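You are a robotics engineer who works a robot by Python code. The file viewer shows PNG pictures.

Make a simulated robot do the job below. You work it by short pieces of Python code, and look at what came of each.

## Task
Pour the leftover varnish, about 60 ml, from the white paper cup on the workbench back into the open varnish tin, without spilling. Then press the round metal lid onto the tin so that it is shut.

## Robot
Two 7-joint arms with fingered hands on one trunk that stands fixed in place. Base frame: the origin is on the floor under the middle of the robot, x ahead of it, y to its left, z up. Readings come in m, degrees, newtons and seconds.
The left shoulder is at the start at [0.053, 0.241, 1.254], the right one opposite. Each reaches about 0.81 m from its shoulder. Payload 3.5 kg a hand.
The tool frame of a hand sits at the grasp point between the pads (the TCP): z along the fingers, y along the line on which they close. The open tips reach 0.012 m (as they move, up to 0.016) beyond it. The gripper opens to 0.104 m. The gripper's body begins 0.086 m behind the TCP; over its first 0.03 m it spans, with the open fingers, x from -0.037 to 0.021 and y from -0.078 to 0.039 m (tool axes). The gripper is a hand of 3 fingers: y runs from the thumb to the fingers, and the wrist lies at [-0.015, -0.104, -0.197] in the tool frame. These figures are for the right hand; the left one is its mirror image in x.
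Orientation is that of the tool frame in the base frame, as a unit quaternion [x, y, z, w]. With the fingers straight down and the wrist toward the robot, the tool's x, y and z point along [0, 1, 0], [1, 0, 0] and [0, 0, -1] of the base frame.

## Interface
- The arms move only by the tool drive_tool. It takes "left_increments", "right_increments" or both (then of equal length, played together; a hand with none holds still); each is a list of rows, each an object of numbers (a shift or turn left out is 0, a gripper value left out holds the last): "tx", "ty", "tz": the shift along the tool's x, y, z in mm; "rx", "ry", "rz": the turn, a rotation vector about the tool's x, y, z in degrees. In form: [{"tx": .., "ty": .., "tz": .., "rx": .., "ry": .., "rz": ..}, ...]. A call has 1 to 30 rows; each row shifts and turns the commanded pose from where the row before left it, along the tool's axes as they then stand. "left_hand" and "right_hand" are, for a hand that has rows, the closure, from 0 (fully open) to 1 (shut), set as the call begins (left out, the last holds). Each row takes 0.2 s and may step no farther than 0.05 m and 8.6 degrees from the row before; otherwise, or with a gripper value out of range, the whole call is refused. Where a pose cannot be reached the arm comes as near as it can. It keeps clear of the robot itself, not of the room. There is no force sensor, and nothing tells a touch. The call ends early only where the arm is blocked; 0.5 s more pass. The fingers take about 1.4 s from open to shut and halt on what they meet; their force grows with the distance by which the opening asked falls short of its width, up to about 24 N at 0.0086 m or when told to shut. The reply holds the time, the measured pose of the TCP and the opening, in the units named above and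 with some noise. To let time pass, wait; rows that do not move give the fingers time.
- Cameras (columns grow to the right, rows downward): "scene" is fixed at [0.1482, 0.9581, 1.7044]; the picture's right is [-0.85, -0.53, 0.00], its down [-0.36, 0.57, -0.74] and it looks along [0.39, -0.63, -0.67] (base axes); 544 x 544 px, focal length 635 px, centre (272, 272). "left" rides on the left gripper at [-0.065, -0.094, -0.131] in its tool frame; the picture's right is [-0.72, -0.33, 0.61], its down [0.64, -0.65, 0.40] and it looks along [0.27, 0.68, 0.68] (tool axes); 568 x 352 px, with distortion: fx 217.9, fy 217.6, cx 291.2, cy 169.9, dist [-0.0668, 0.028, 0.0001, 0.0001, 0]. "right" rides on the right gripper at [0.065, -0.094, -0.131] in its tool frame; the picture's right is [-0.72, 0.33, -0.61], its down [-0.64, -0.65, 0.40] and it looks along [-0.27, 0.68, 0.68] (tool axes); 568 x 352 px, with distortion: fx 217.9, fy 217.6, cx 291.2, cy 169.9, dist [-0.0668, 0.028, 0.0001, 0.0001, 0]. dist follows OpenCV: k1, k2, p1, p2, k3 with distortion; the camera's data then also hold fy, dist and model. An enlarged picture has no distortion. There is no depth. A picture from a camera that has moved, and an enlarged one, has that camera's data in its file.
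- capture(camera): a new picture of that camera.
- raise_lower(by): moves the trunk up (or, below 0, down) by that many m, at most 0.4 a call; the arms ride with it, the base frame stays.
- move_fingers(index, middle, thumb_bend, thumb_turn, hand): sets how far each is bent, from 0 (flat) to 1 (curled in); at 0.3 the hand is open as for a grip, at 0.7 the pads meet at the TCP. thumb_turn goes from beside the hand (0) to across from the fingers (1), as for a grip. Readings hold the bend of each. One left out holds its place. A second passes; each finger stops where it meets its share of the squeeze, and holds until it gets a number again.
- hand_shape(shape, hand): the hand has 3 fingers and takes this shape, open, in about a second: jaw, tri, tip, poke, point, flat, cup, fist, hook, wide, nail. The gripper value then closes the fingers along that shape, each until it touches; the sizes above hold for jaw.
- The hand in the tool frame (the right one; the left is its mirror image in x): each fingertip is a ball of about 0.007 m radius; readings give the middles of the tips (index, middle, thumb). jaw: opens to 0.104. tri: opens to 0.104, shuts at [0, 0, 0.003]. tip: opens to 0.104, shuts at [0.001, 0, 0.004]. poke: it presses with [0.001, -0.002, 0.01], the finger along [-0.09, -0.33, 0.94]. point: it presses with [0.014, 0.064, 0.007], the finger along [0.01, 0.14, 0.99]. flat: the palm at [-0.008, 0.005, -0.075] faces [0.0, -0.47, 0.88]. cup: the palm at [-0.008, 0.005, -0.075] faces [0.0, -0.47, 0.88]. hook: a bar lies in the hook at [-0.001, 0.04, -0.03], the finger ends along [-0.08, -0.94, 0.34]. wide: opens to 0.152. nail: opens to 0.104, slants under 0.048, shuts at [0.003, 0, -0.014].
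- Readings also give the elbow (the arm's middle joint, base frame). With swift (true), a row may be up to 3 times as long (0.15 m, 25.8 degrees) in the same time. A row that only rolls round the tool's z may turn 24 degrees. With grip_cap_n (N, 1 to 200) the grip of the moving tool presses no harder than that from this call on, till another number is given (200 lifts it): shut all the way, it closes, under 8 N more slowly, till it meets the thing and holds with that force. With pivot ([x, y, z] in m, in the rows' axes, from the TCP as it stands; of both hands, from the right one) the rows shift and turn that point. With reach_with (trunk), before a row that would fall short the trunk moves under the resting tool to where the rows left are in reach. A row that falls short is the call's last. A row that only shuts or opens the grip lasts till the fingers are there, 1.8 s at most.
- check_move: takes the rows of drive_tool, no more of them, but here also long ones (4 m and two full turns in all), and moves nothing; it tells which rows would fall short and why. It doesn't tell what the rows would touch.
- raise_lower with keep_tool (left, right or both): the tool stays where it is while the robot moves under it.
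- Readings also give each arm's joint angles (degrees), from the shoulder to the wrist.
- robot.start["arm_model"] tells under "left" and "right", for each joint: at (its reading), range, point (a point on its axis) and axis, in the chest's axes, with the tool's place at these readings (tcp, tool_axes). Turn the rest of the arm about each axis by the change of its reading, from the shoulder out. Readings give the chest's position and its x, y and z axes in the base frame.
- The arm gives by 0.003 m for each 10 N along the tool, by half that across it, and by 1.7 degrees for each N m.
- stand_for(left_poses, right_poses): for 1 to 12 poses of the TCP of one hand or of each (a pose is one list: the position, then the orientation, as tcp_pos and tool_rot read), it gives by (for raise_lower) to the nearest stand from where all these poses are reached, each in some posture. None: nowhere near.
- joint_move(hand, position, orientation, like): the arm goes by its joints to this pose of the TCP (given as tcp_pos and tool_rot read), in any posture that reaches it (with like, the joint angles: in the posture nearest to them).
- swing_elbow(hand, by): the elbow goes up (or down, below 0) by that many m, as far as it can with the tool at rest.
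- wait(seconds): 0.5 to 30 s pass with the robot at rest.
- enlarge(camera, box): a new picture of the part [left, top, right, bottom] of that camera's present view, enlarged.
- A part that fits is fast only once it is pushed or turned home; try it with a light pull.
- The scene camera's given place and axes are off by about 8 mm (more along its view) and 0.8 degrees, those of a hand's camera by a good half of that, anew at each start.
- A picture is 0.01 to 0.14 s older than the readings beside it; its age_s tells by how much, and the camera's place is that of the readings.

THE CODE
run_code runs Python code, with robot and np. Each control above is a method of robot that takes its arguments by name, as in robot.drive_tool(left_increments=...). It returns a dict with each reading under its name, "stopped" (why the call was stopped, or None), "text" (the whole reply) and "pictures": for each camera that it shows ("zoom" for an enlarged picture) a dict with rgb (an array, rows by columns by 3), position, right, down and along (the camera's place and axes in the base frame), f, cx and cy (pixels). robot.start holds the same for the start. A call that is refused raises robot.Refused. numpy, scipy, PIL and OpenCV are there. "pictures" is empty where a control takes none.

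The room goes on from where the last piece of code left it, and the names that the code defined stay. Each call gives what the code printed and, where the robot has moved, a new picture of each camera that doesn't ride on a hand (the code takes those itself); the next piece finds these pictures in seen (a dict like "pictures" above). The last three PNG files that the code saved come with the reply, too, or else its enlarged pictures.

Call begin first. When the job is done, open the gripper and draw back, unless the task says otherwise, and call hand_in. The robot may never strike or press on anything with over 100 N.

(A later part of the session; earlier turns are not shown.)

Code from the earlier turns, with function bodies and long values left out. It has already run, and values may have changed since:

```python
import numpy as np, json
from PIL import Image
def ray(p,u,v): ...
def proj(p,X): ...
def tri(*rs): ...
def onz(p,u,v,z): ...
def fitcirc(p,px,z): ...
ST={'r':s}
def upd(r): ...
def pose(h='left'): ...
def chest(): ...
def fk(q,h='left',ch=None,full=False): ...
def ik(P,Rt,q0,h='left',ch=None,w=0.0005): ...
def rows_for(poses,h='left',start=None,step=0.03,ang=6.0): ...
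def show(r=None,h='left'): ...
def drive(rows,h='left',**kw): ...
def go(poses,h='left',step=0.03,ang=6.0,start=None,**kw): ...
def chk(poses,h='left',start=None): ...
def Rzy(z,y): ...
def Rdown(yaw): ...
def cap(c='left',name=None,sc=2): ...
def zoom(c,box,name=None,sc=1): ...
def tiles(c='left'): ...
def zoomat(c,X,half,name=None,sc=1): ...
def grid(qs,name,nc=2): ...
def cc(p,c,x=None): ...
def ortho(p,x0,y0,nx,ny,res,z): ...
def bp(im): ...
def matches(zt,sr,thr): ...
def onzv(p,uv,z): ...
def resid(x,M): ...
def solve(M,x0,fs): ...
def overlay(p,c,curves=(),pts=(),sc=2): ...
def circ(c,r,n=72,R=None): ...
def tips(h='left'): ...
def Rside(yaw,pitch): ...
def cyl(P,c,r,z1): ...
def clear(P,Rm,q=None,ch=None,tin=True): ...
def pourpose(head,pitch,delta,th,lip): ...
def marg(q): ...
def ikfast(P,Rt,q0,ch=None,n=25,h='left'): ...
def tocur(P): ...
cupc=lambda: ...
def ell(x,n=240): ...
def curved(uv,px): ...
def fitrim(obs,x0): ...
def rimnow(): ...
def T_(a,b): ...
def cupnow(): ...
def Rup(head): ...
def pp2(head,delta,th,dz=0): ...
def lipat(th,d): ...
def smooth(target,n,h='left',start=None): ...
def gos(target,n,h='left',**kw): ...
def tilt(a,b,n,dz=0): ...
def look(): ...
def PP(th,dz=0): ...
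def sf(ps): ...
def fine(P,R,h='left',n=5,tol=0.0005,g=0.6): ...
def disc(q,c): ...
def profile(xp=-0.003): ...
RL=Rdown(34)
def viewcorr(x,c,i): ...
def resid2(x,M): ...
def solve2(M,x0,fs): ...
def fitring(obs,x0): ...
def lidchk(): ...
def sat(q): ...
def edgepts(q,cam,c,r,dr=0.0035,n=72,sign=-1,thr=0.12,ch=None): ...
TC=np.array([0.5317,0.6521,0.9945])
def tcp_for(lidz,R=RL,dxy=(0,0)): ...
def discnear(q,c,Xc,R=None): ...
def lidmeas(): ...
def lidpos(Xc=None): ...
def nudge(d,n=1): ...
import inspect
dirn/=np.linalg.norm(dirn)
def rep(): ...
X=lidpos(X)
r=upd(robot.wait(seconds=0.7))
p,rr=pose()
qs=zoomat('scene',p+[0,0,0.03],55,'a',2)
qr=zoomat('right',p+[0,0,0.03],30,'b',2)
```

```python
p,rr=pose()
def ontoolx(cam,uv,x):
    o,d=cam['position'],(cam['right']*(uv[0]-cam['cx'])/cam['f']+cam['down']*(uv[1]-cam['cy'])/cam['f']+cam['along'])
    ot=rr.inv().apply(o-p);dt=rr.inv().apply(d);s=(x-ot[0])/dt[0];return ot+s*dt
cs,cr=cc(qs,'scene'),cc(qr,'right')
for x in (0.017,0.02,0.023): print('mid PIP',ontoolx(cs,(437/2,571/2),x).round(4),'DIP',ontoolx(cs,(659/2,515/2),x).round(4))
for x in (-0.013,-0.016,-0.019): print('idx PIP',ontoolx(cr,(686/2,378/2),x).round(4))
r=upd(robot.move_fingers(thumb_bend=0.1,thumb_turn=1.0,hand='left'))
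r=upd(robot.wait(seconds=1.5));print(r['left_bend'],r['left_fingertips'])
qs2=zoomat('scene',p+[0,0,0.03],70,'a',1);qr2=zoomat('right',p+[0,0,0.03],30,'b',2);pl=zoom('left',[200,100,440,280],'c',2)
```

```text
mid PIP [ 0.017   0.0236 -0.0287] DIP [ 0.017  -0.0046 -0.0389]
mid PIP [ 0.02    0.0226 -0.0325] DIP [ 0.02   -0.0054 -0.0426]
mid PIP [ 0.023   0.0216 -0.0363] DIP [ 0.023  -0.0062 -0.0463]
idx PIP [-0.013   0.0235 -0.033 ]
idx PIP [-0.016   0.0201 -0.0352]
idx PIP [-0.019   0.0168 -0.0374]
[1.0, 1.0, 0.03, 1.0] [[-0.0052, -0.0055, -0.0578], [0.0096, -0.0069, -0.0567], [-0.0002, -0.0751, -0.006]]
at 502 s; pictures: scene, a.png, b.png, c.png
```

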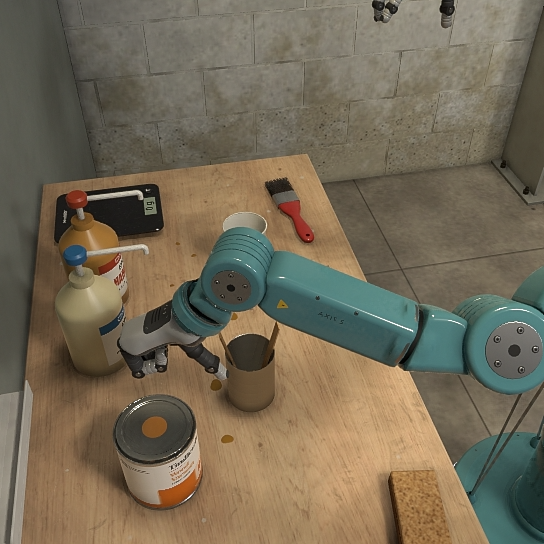

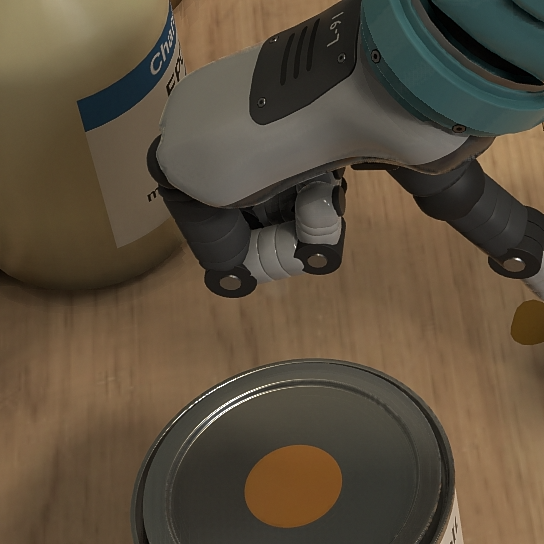

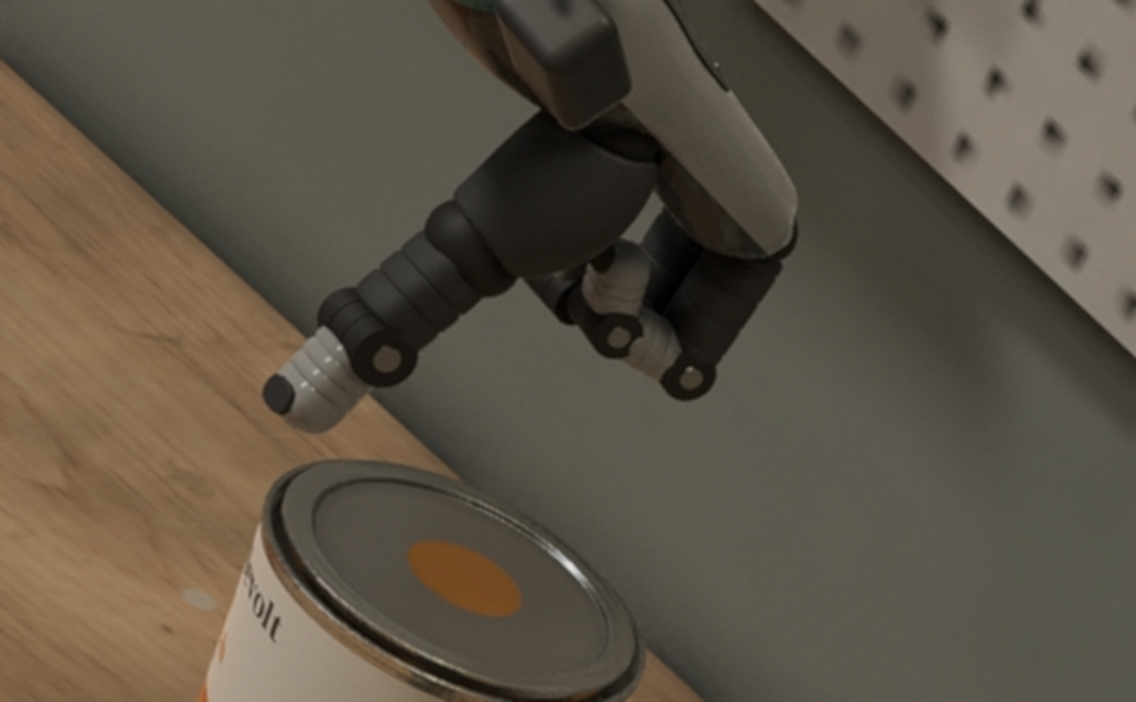

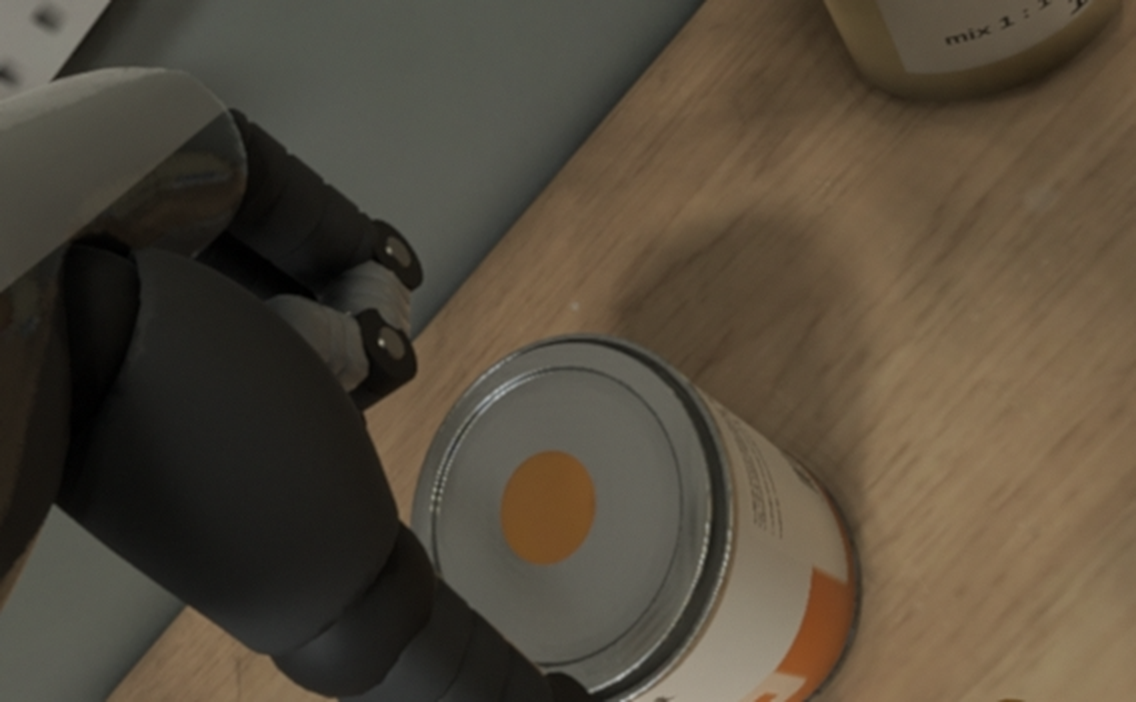

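```python
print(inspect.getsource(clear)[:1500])
K=np.array([0.007,0.0225,-0.0245])
PK=np.r_[TC[:2],1.0004]-RL.apply(K);print(PK)
print(chk([(PK+[0,0,0.03],RL),(PK-[0,0,0.03],RL)]))
go([(PK+[0,0,0.06],RL),(PK+[0,0,0.015],RL)],step=0.012)
fine(PK+[0,0,0.010],RL,tol=0.0008,n=4)
p,rr=pose();Kw=p+rr.apply(K);print((Kw-TC)*1000)
qs=zoomat('scene',X+[0,0,0.02],70,'a',1);qr=zoomat('right',X+[0,0,0.02],30,'b',2);pl=cap('left','c')
```

```text
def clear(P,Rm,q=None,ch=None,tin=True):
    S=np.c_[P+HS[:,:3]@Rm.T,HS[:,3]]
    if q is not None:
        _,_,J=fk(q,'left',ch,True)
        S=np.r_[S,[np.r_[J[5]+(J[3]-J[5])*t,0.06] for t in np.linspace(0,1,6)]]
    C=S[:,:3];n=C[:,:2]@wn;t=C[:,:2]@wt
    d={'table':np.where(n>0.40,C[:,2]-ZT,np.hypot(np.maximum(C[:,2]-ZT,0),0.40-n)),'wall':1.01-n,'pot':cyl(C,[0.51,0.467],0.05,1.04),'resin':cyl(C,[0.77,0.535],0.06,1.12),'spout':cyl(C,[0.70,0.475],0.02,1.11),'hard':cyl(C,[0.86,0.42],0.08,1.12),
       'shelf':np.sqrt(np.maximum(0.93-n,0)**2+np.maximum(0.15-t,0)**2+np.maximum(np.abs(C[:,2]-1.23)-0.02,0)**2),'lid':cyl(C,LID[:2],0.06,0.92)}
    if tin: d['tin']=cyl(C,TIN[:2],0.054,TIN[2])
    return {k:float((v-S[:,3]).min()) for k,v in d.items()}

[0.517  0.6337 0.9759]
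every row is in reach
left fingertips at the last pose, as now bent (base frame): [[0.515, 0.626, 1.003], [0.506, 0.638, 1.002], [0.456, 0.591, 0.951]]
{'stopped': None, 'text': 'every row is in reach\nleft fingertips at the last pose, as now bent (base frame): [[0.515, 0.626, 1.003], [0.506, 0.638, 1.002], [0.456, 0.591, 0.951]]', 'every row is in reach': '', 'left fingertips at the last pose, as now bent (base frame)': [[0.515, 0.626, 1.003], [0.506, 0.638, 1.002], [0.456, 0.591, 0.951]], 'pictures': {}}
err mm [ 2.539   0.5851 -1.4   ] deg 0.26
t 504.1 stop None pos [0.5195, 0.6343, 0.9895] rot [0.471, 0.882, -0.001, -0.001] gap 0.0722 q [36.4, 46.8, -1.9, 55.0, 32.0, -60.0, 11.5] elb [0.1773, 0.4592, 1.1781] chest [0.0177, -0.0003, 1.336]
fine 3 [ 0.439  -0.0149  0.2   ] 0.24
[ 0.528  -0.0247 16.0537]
at 506 s; pictures: scene, a.png, b.png, c.png
```

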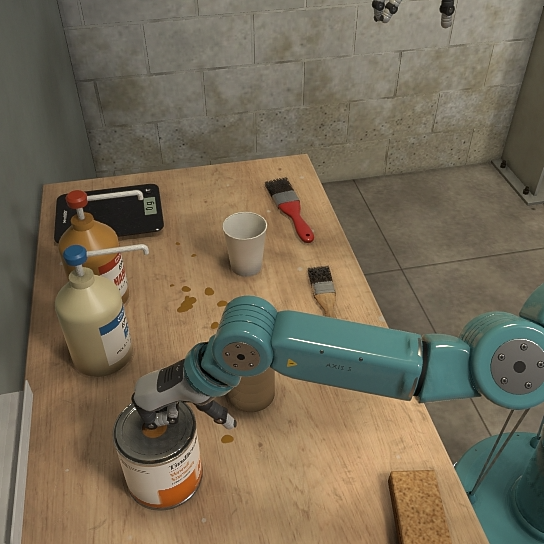

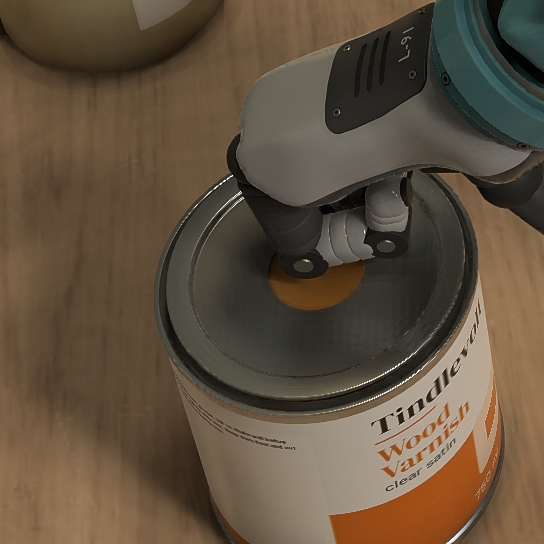

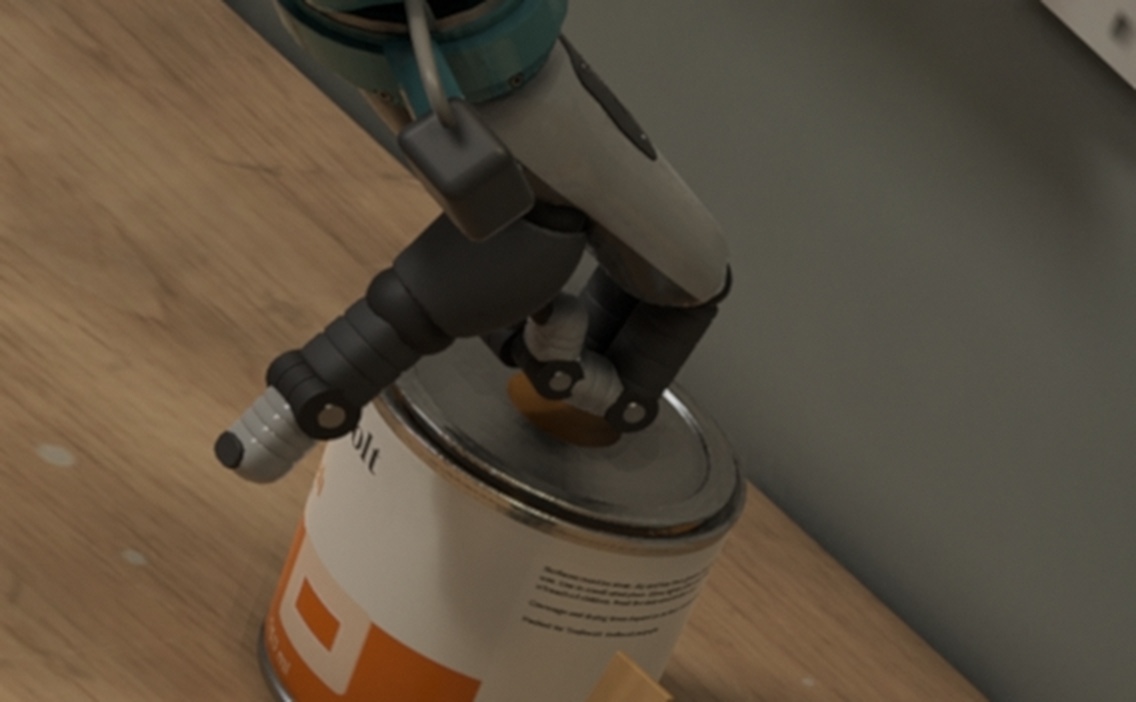

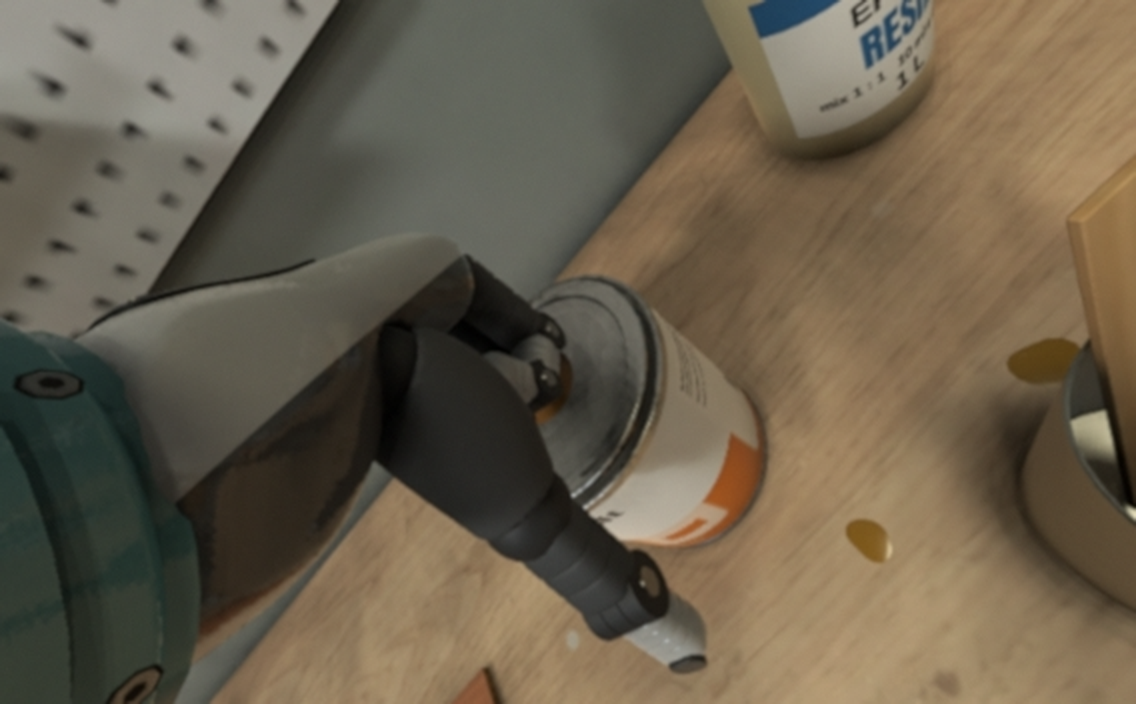

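```python
z0=pose()[0].copy();CM={'d':0.0}
def press(mm,step=1.0):
    n=int(np.ceil(abs(mm)/step));r=drive([dict(tz=float(mm/n))]*n);CM['d']+=mm
    p,rr=pose();print('cmd',CM['d'],'meas',((z0-p)[2]*1000).round(1),'xy',((p-z0)[:2]*1000).round(1),'rot',np.degrees((RL.inv()*rr).as_rotvec()).round(2),'K',((p+rr.apply(K)-TC)*1000).round(1),r['stopped'],r['left_bend'],r['left_fingertips'][:2])
    return r
r=press(8,1.5);r=press(4);r=press(3)
print(r['text'][:400])
qs=zoomat('scene',X,55,'a',2);qr=zoomat('right',X,22,'b',2)
```

```text
cmd 8.0 meas 8.2 xy [ 0.3 -1.5] rot [-0.05 -0.1   0.21] K [ 0.8 -1.5  7.9] None [1.0, 1.0, 0.03, 1.0] [[-0.0052, -0.0055, -0.0578], [0.0096, -0.0069, -0.0567]]
cmd 12.0 meas 9.5 xy [ 1.2 -1.3] rot [-0.2   0.11  0.21] K [ 1.7 -1.5  6.7] None [1.0, 1.0, 0.03, 1.0] [[-0.0052, -0.0055, -0.0578], [0.0096, -0.0069, -0.0567]]
cmd 15.0 meas 9.0 xy [ 0.4 -0.5] rot [-0.51  0.01  0.21] K [ 0.7 -0.7  7.3] None [1.0, 1.0, 0.03, 1.0] [[-0.0052, -0.0055, -0.0578], [0.01, -0.007, -0.0582]]
clock: 509.3
left_tcp_pos: [0.5178, 0.6332, 0.9771]
left_tool_rot: [0.471, 0.882, 0.004, 0.002]
left_finger_gap: 0.0722
left_shape: fingers
left_bend: [1.0, 1.0, 0.03, 1.0]
left_fingertips: [[-0.0052, -0.0055, -0.0578], [0.01, -0.007, -0.0582], [-0.0002, -0.0751, -0.006]]
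left_joint angles: [35.5, 46.0, -1.8, 53.7, 31.6, -57.3, 11.4]
left_elbow: [0.175, 0.4559, 1.176]
right_tcp_pos: [0.4973, 0.016
at 509 s; pictures: scene, a.png, b.png
```

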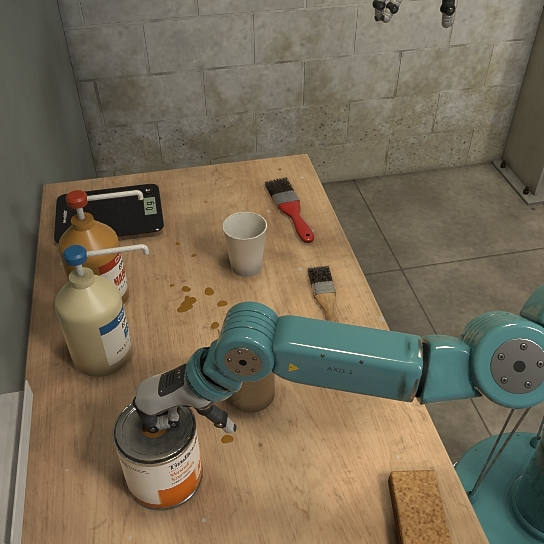

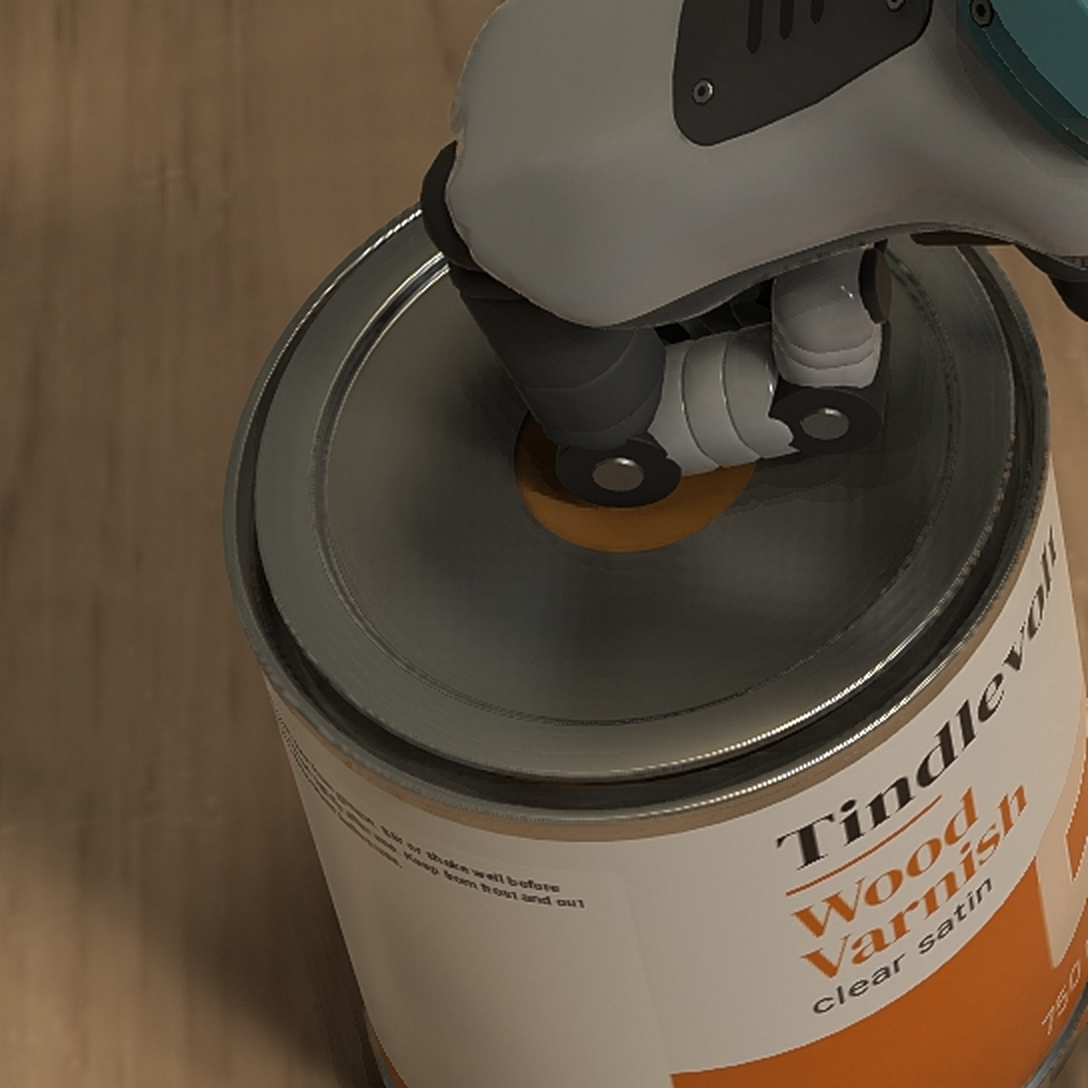

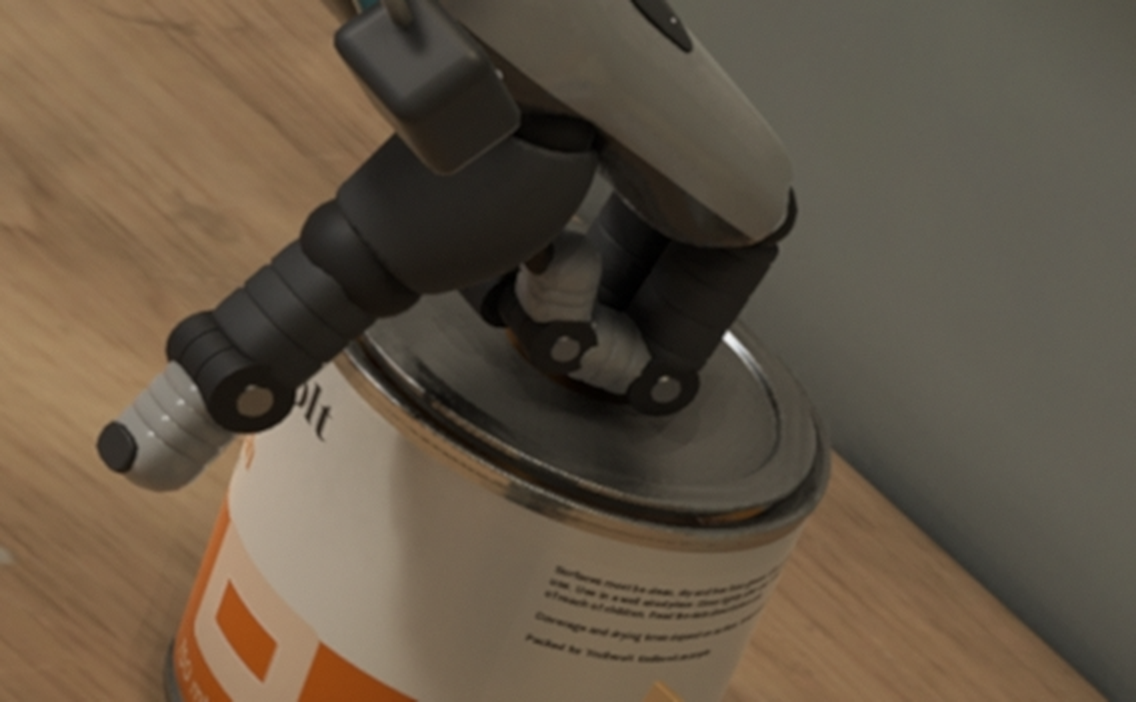

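```python
for i in range(3):
    r=press(3)
    d=(z0-pose()[0])[2]*1000
    if d>12 or r['stopped']: break
qs=zoomat('scene',X,55,'a',2);qr=zoomat('right',X,22,'b',2)
```

```text
cmd 18.0 meas 9.3 xy [ 0.9 -0.2] rot [-1.18 -0.02  0.21] K [ 1.  -0.5  7.3] None [1.0, 1.0, 0.03, 1.0] [[-0.0052, -0.0055, -0.0578], [0.0102, -0.0078, -0.0588]]
cmd 21.0 meas 10.1 xy [ 1.2 -0.1] rot [-1.28  0.03  0.21] K [ 1.3 -0.5  6.5] None [1.0, 1.0, 0.03, 1.0] [[-0.0052, -0.0055, -0.0578], [0.0102, -0.0078, -0.0588]]
cmd 24.0 meas 10.4 xy [2.6 0.3] rot [-1.74  0.15  0.21] K [ 2.5 -0.2  6.4] None [1.0, 1.0, 0.03, 1.0] [[-0.0052, -0.0055, -0.0578], [0.0105, -0.0077, -0.0594]]
at 512 s; pictures: scene, a.png, b.png
```

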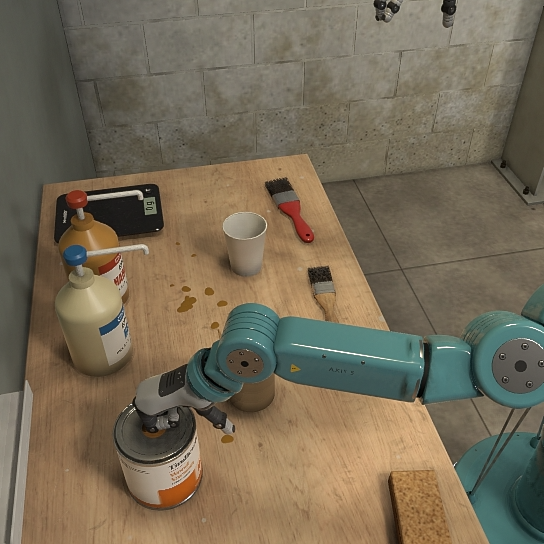

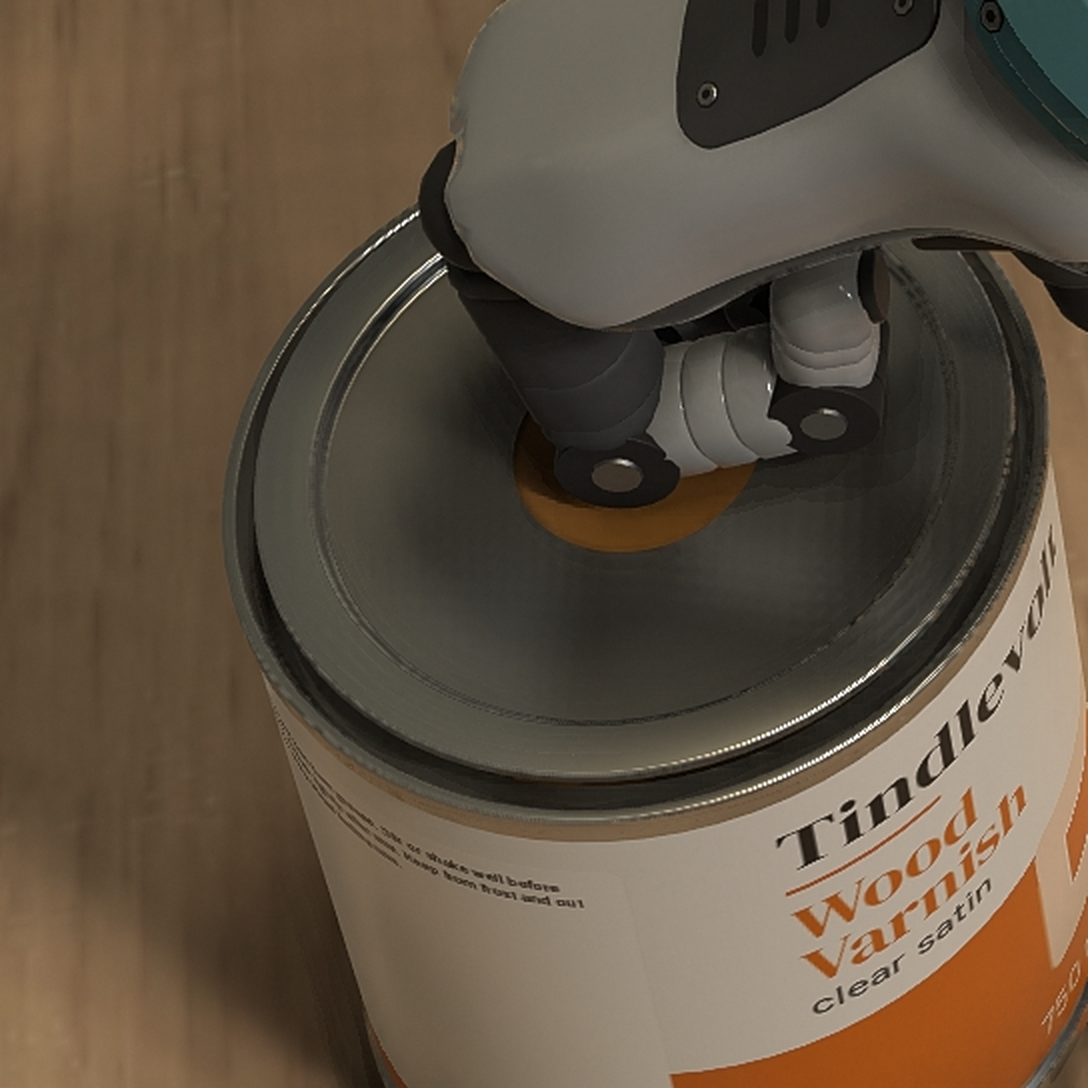

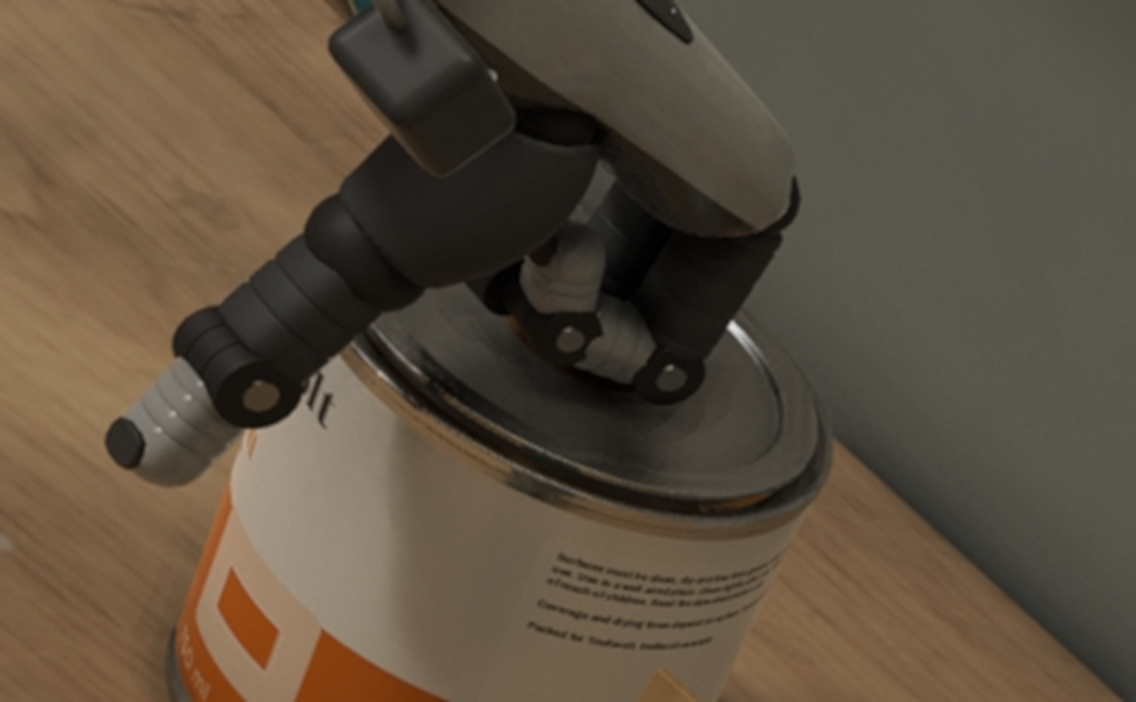

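```python
for i in range(3):
    r=press(2)
    d=(z0-pose()[0])[2]*1000
    if d>13 or r['stopped']: break
print(r['chest position'],r['right_tcp_pos'])
qs=zoomat('scene',X,55,'a',2);qr=zoomat('right',X,22,'b',2)
```

```text
cmd 26.0 meas 10.6 xy [3.1 0.5] rot [-1.84  0.2   0.21] K [ 3.  -0.1  6.2] None [1.0, 1.0, 0.03, 1.0] [[-0.0052, -0.0055, -0.0578], [0.0105, -0.0077, -0.0594]]
cmd 28.0 meas 9.6 xy [3.4 1. ] rot [-2.1   0.21  0.1 ] K [3.2 0.4 7.3] None [1.0, 1.0, 0.03, 1.0] [[-0.0052, -0.0055, -0.0578], [0.0105, -0.0077, -0.0594]]
cmd 30.0 meas 9.7 xy [3.7 1.2] rot [-2.25  0.16  0.1 ] K [3.4 0.6 7.3] None [1.0, 1.0, 0.03, 1.0] [[-0.0052, -0.0055, -0.0578], [0.0105, -0.0077, -0.0594]]
[0.0147, -0.0042, 1.3352] [0.4952, 0.0154, 1.3315]
at 513 s; pictures: scene, a.png, b.png
```

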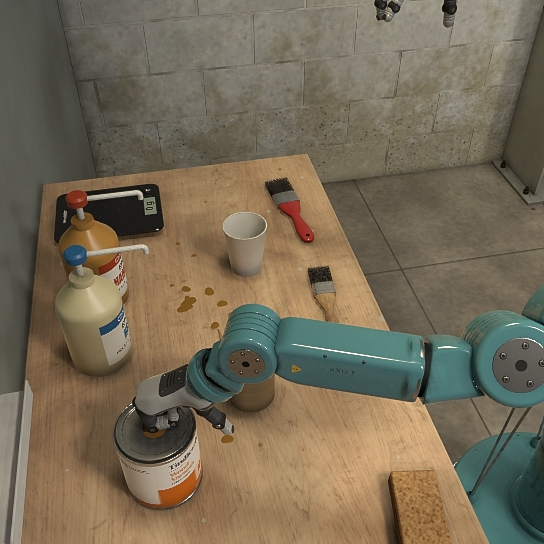

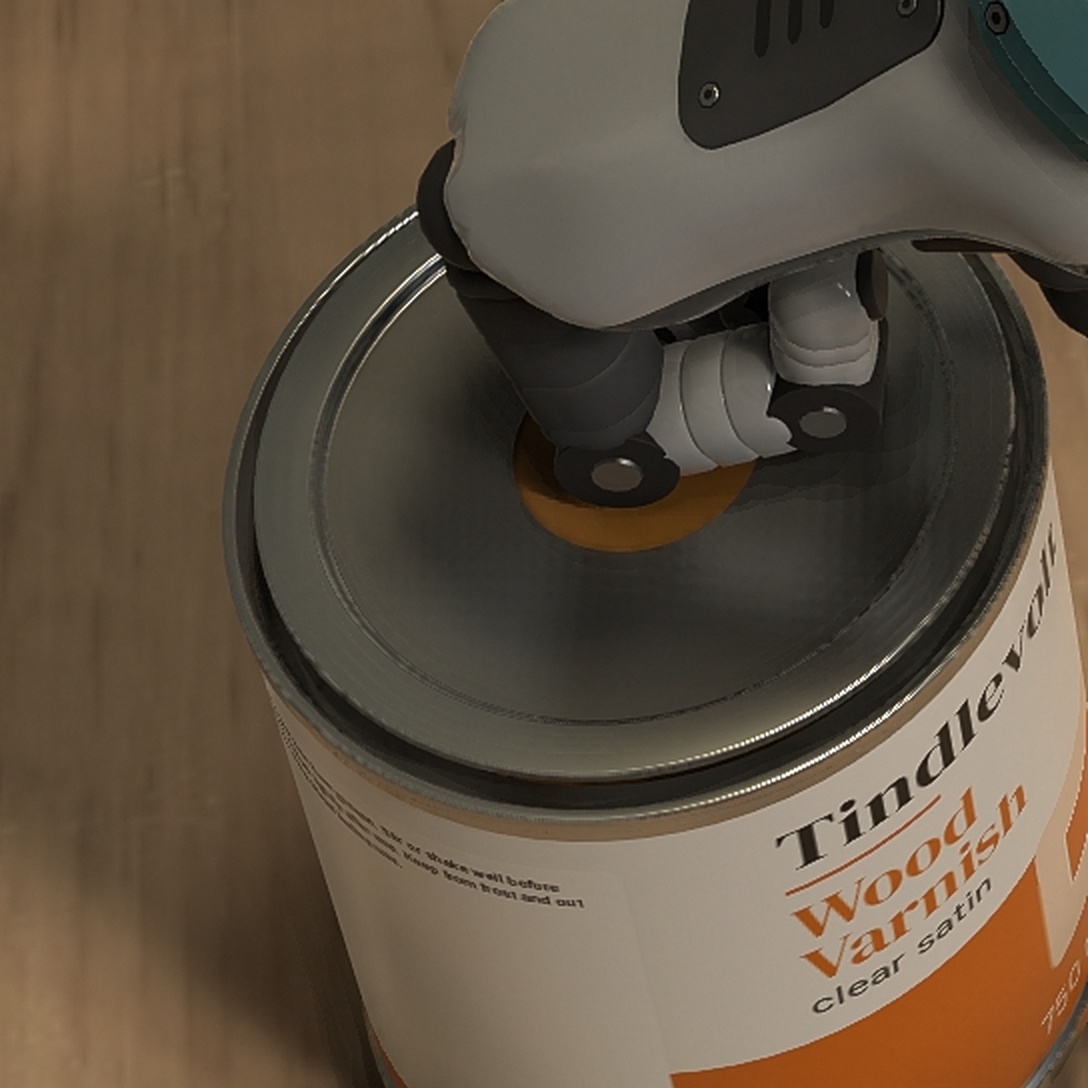

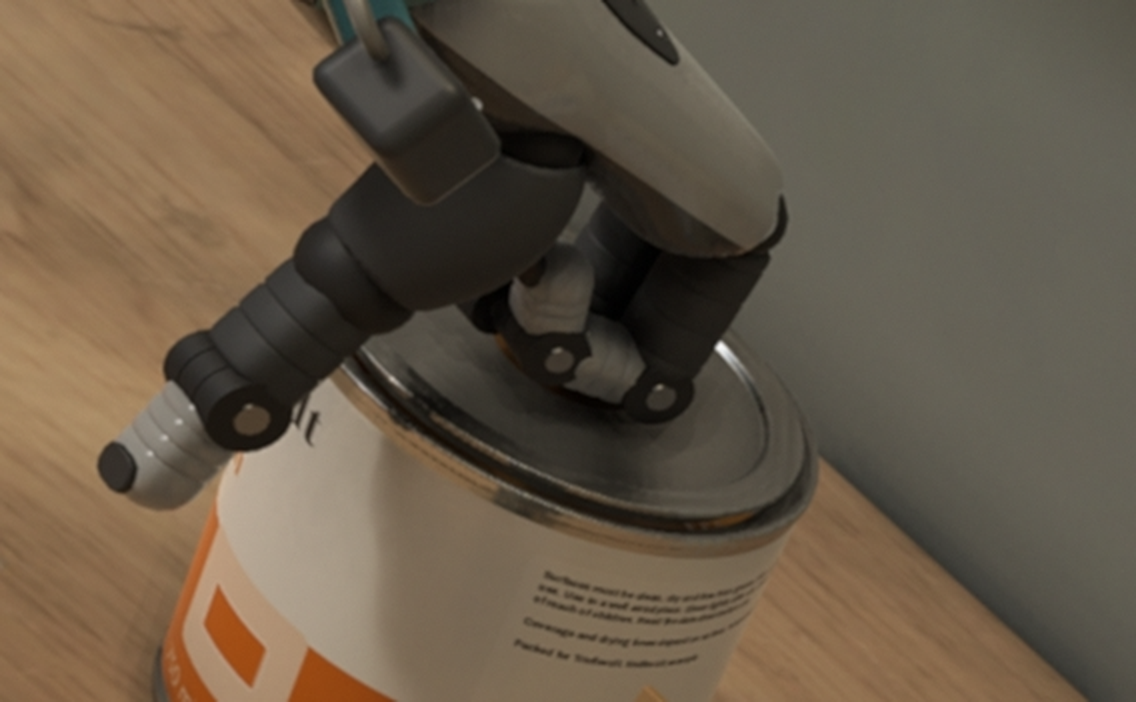

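```python
r=ST['r'];print(r['text'])
q=np.array(r['left_joint angles'])
print(fk(q,'left'))
```

```text
clock: 513.4
left_tcp_pos: [0.5211, 0.6349, 0.9764]
left_tool_rot: [0.47, 0.882, 0.018, 0.008]
left_finger_gap: 0.0722
left_shape: fingers
left_bend: [1.0, 1.0, 0.03, 1.0]
left_fingertips: [[-0.0052, -0.0055, -0.0578], [0.0105, -0.0077, -0.0594], [-0.0002, -0.0751, -0.006]]
left_joint angles: [35.3, 45.5, -1.8, 52.9, 30.7, -54.9, 11.6]
left_elbow: [0.1786, 0.4548, 1.1723]
right_tcp_pos: [0.4952, 0.0154, 1.3315]
right_tool_rot: [0.3, 0.946, 0.123, -0.016]
right_finger_gap: 0.1036
right_shape: jaw
right_bend: [0.3, 0.3, 0.3, 0.97]
right_fingertips: [[0.0059, 0.0584, 0.003], [-0.011, 0.059, 0.0041], [0.0001, -0.0593, 0.0021]]
right_joint angles: [94.9, 23.0, -61.6, 89.6, -93.7, 69.5, -165.4]
right_elbow: [0.3221, -0.3363, 1.3575]
left joints allow a turn about the tool's z of: [30.0, -60.0]
trunk travel left (down, up): [-0.43, 0.324]
chest position: [0.0147, -0.0042, 1.3352]
chest axes: [[0.999, 0.0001, -0.045], [0.0, 1.0, 0.0023], [0.045, -0.0023, 0.999]]
(array([0.5213, 0.6335, 0.9739]), array([[-0.5579,  0.8294,  0.03  ],
       [ 0.8299,  0.5573,  0.0257],
       [ 0.0046,  0.0392, -0.9993]]))
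at 513 s; pictures: none, as the robot has not moved
```

```python
r=upd(robot.wait(seconds=1.5));p,rr=pose();print(((z0-p)[2]*1000).round(1),np.degrees((RL.inv()*rr).as_rotvec()).round(2),r['chest position'])
if (z0-p)[2]<0.012:
    r=press(2.5);print(r['chest position'])
qs=zoomat('scene',X,55,'a',2);qr=zoomat('right',X,22,'b',2)
```

```text
9.7 [-2.25  0.16  0.1 ] [0.0147, -0.004, 1.3352]
cmd 32.5 meas 11.0 xy [3.3 1.7] rot [-2.55  0.32  0.21] K [3.  0.9 6.1] None [1.0, 1.0, 0.03, 1.0] [[-0.0052, -0.0055, -0.0578], [0.0101, -0.0079, -0.0598]]
[0.0146, -0.0046, 1.3352]
at 516 s; pictures: scene, a.png, b.png
```

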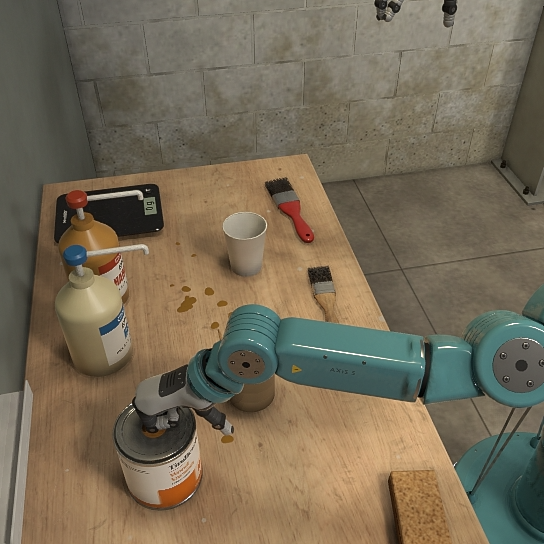

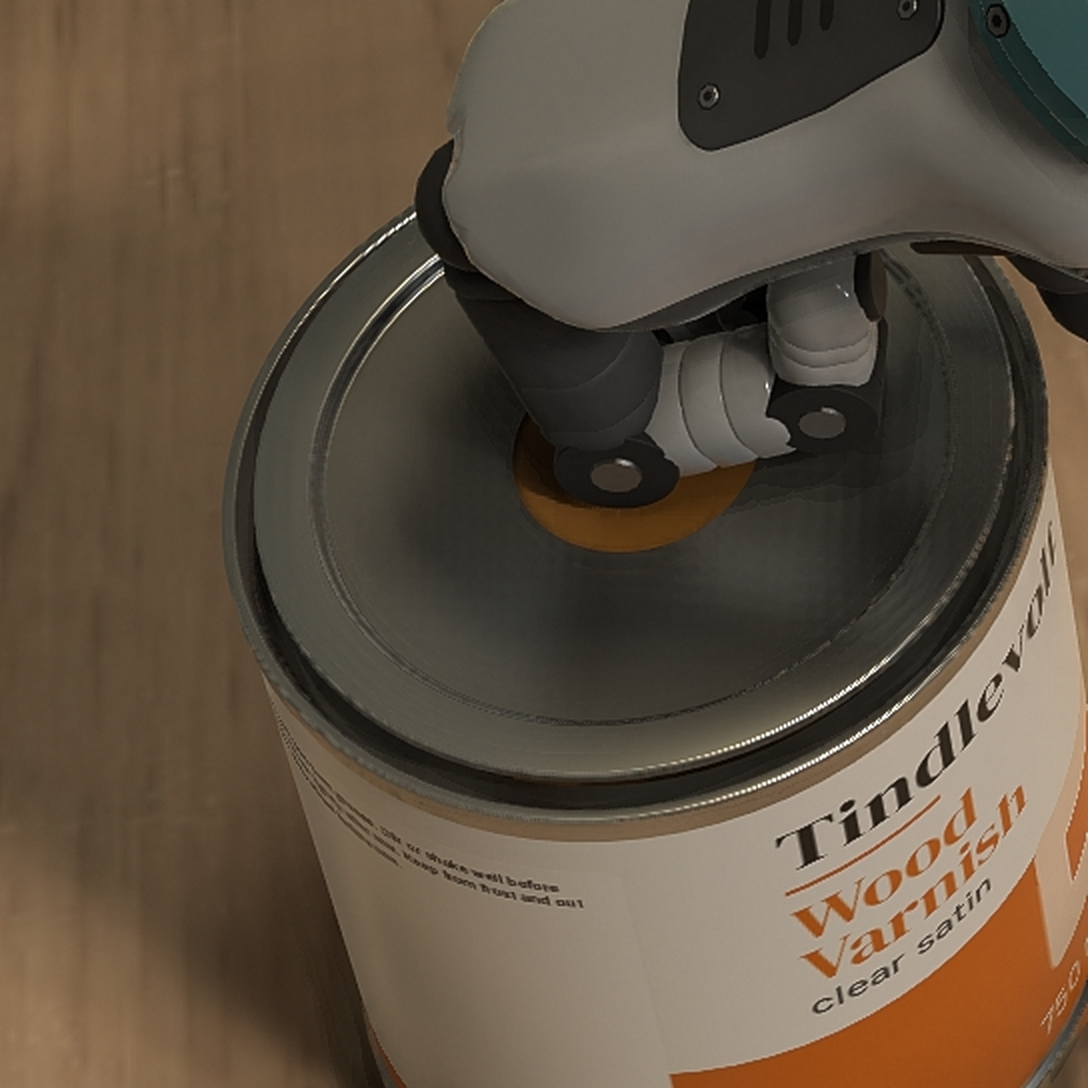

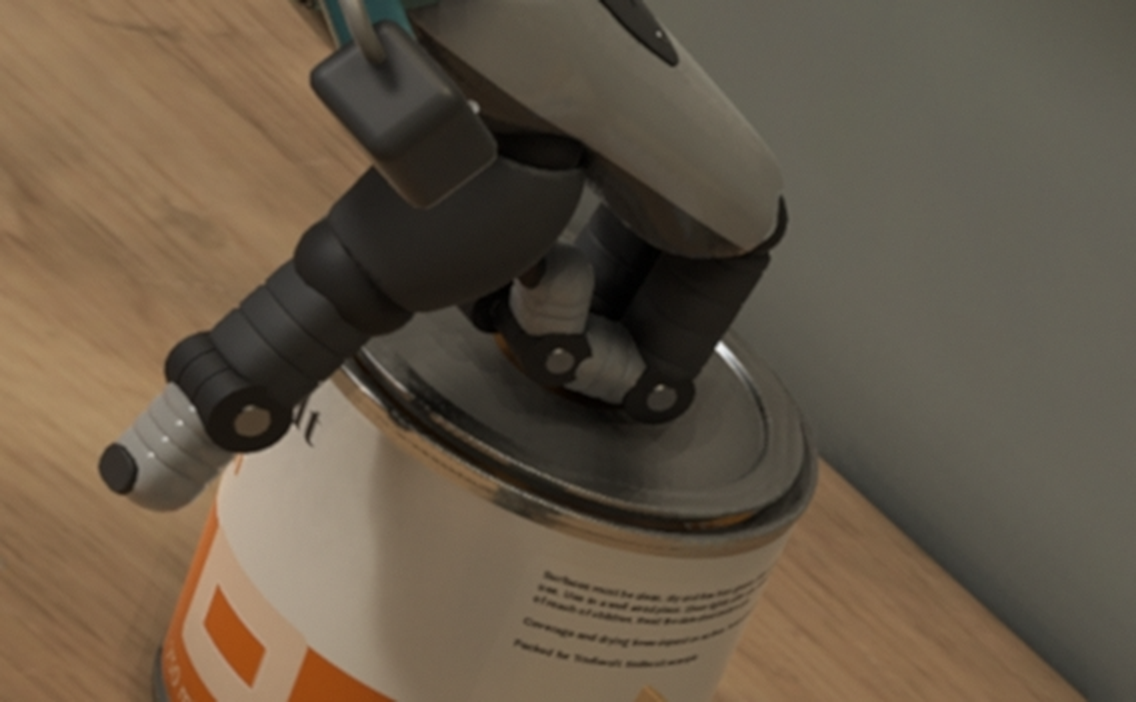

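```python
r=press(-11.5,1.5);r=press(-9,1.5);r=press(-6,1.5);r=press(-6,2)
nudge([0,0,0.05],3);show()
X=lidpos(X)
qs=zoomat('scene',X,50);qr=zoomat('right',X,20);ql=zoomat('left',X,45)
for q,n in((qs,'a'),(qr,'b'),(ql,'c')):
    im=Image.fromarray(q['rgb']);im=im.resize((im.width*2,im.height*2),Image.LANCZOS)
    a=np.clip((np.array(im)/255.)**0.6*255,0,255).astype(np.uint8);Image.fromarray(a).save(n+'.png')
```

```text
cmd 21.0 meas 9.1 xy [2.7 1.4] rot [-1.48  0.14  0.1 ] K [2.7 0.9 7.6] None [1.0, 1.0, 0.03, 1.0] [[-0.0052, -0.0055, -0.0578], [0.0095, -0.0078, -0.0592]]
cmd 12.0 meas 8.5 xy [ 0.7 -0.6] rot [-0.56  0.17  0.05] K [ 1.  -0.8  7.8] None [1.0, 1.0, 0.03, 1.0] [[-0.0052, -0.0055, -0.0578], [0.0092, -0.0072, -0.0578]]
cmd 6.0 meas 7.9 xy [-0.2 -0.7] rot [-0.05 -0.1   0.36] K [ 0.3 -0.8  8.2] None [1.0, 1.0, 0.03, 1.0] [[-0.0052, -0.0055, -0.0578], [0.0091, -0.0075, -0.0563]]
cmd 0.0 meas -1.2 xy [-0.1 -0.5] rot [-0.05 -0.1   0.36] K [ 0.4 -0.6 17.3] None [1.0, 1.0, 0.03, 1.0] [[-0.0052, -0.0055, -0.0578], [0.0091, -0.0075, -0.0563]]
t 521.6 stop None pos [0.5187, 0.6323, 1.0359] rot [0.472, 0.882, 0.0, 0.001] gap 0.0722 q [37.6, 50.1, -2.4, 61.2, 33.6, -66.9, 13.7] elb [0.1733, 0.4729, 1.1912] chest [0.0167, -0.0, 1.3358]
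lid-tin mm [-0.1 -0.1  6.5] r 0.0163 rms 0.08 48 48 hand says [-0.4 -0.2  5.8]
at 522 s; pictures: scene, a.png, b.png, c.png
```

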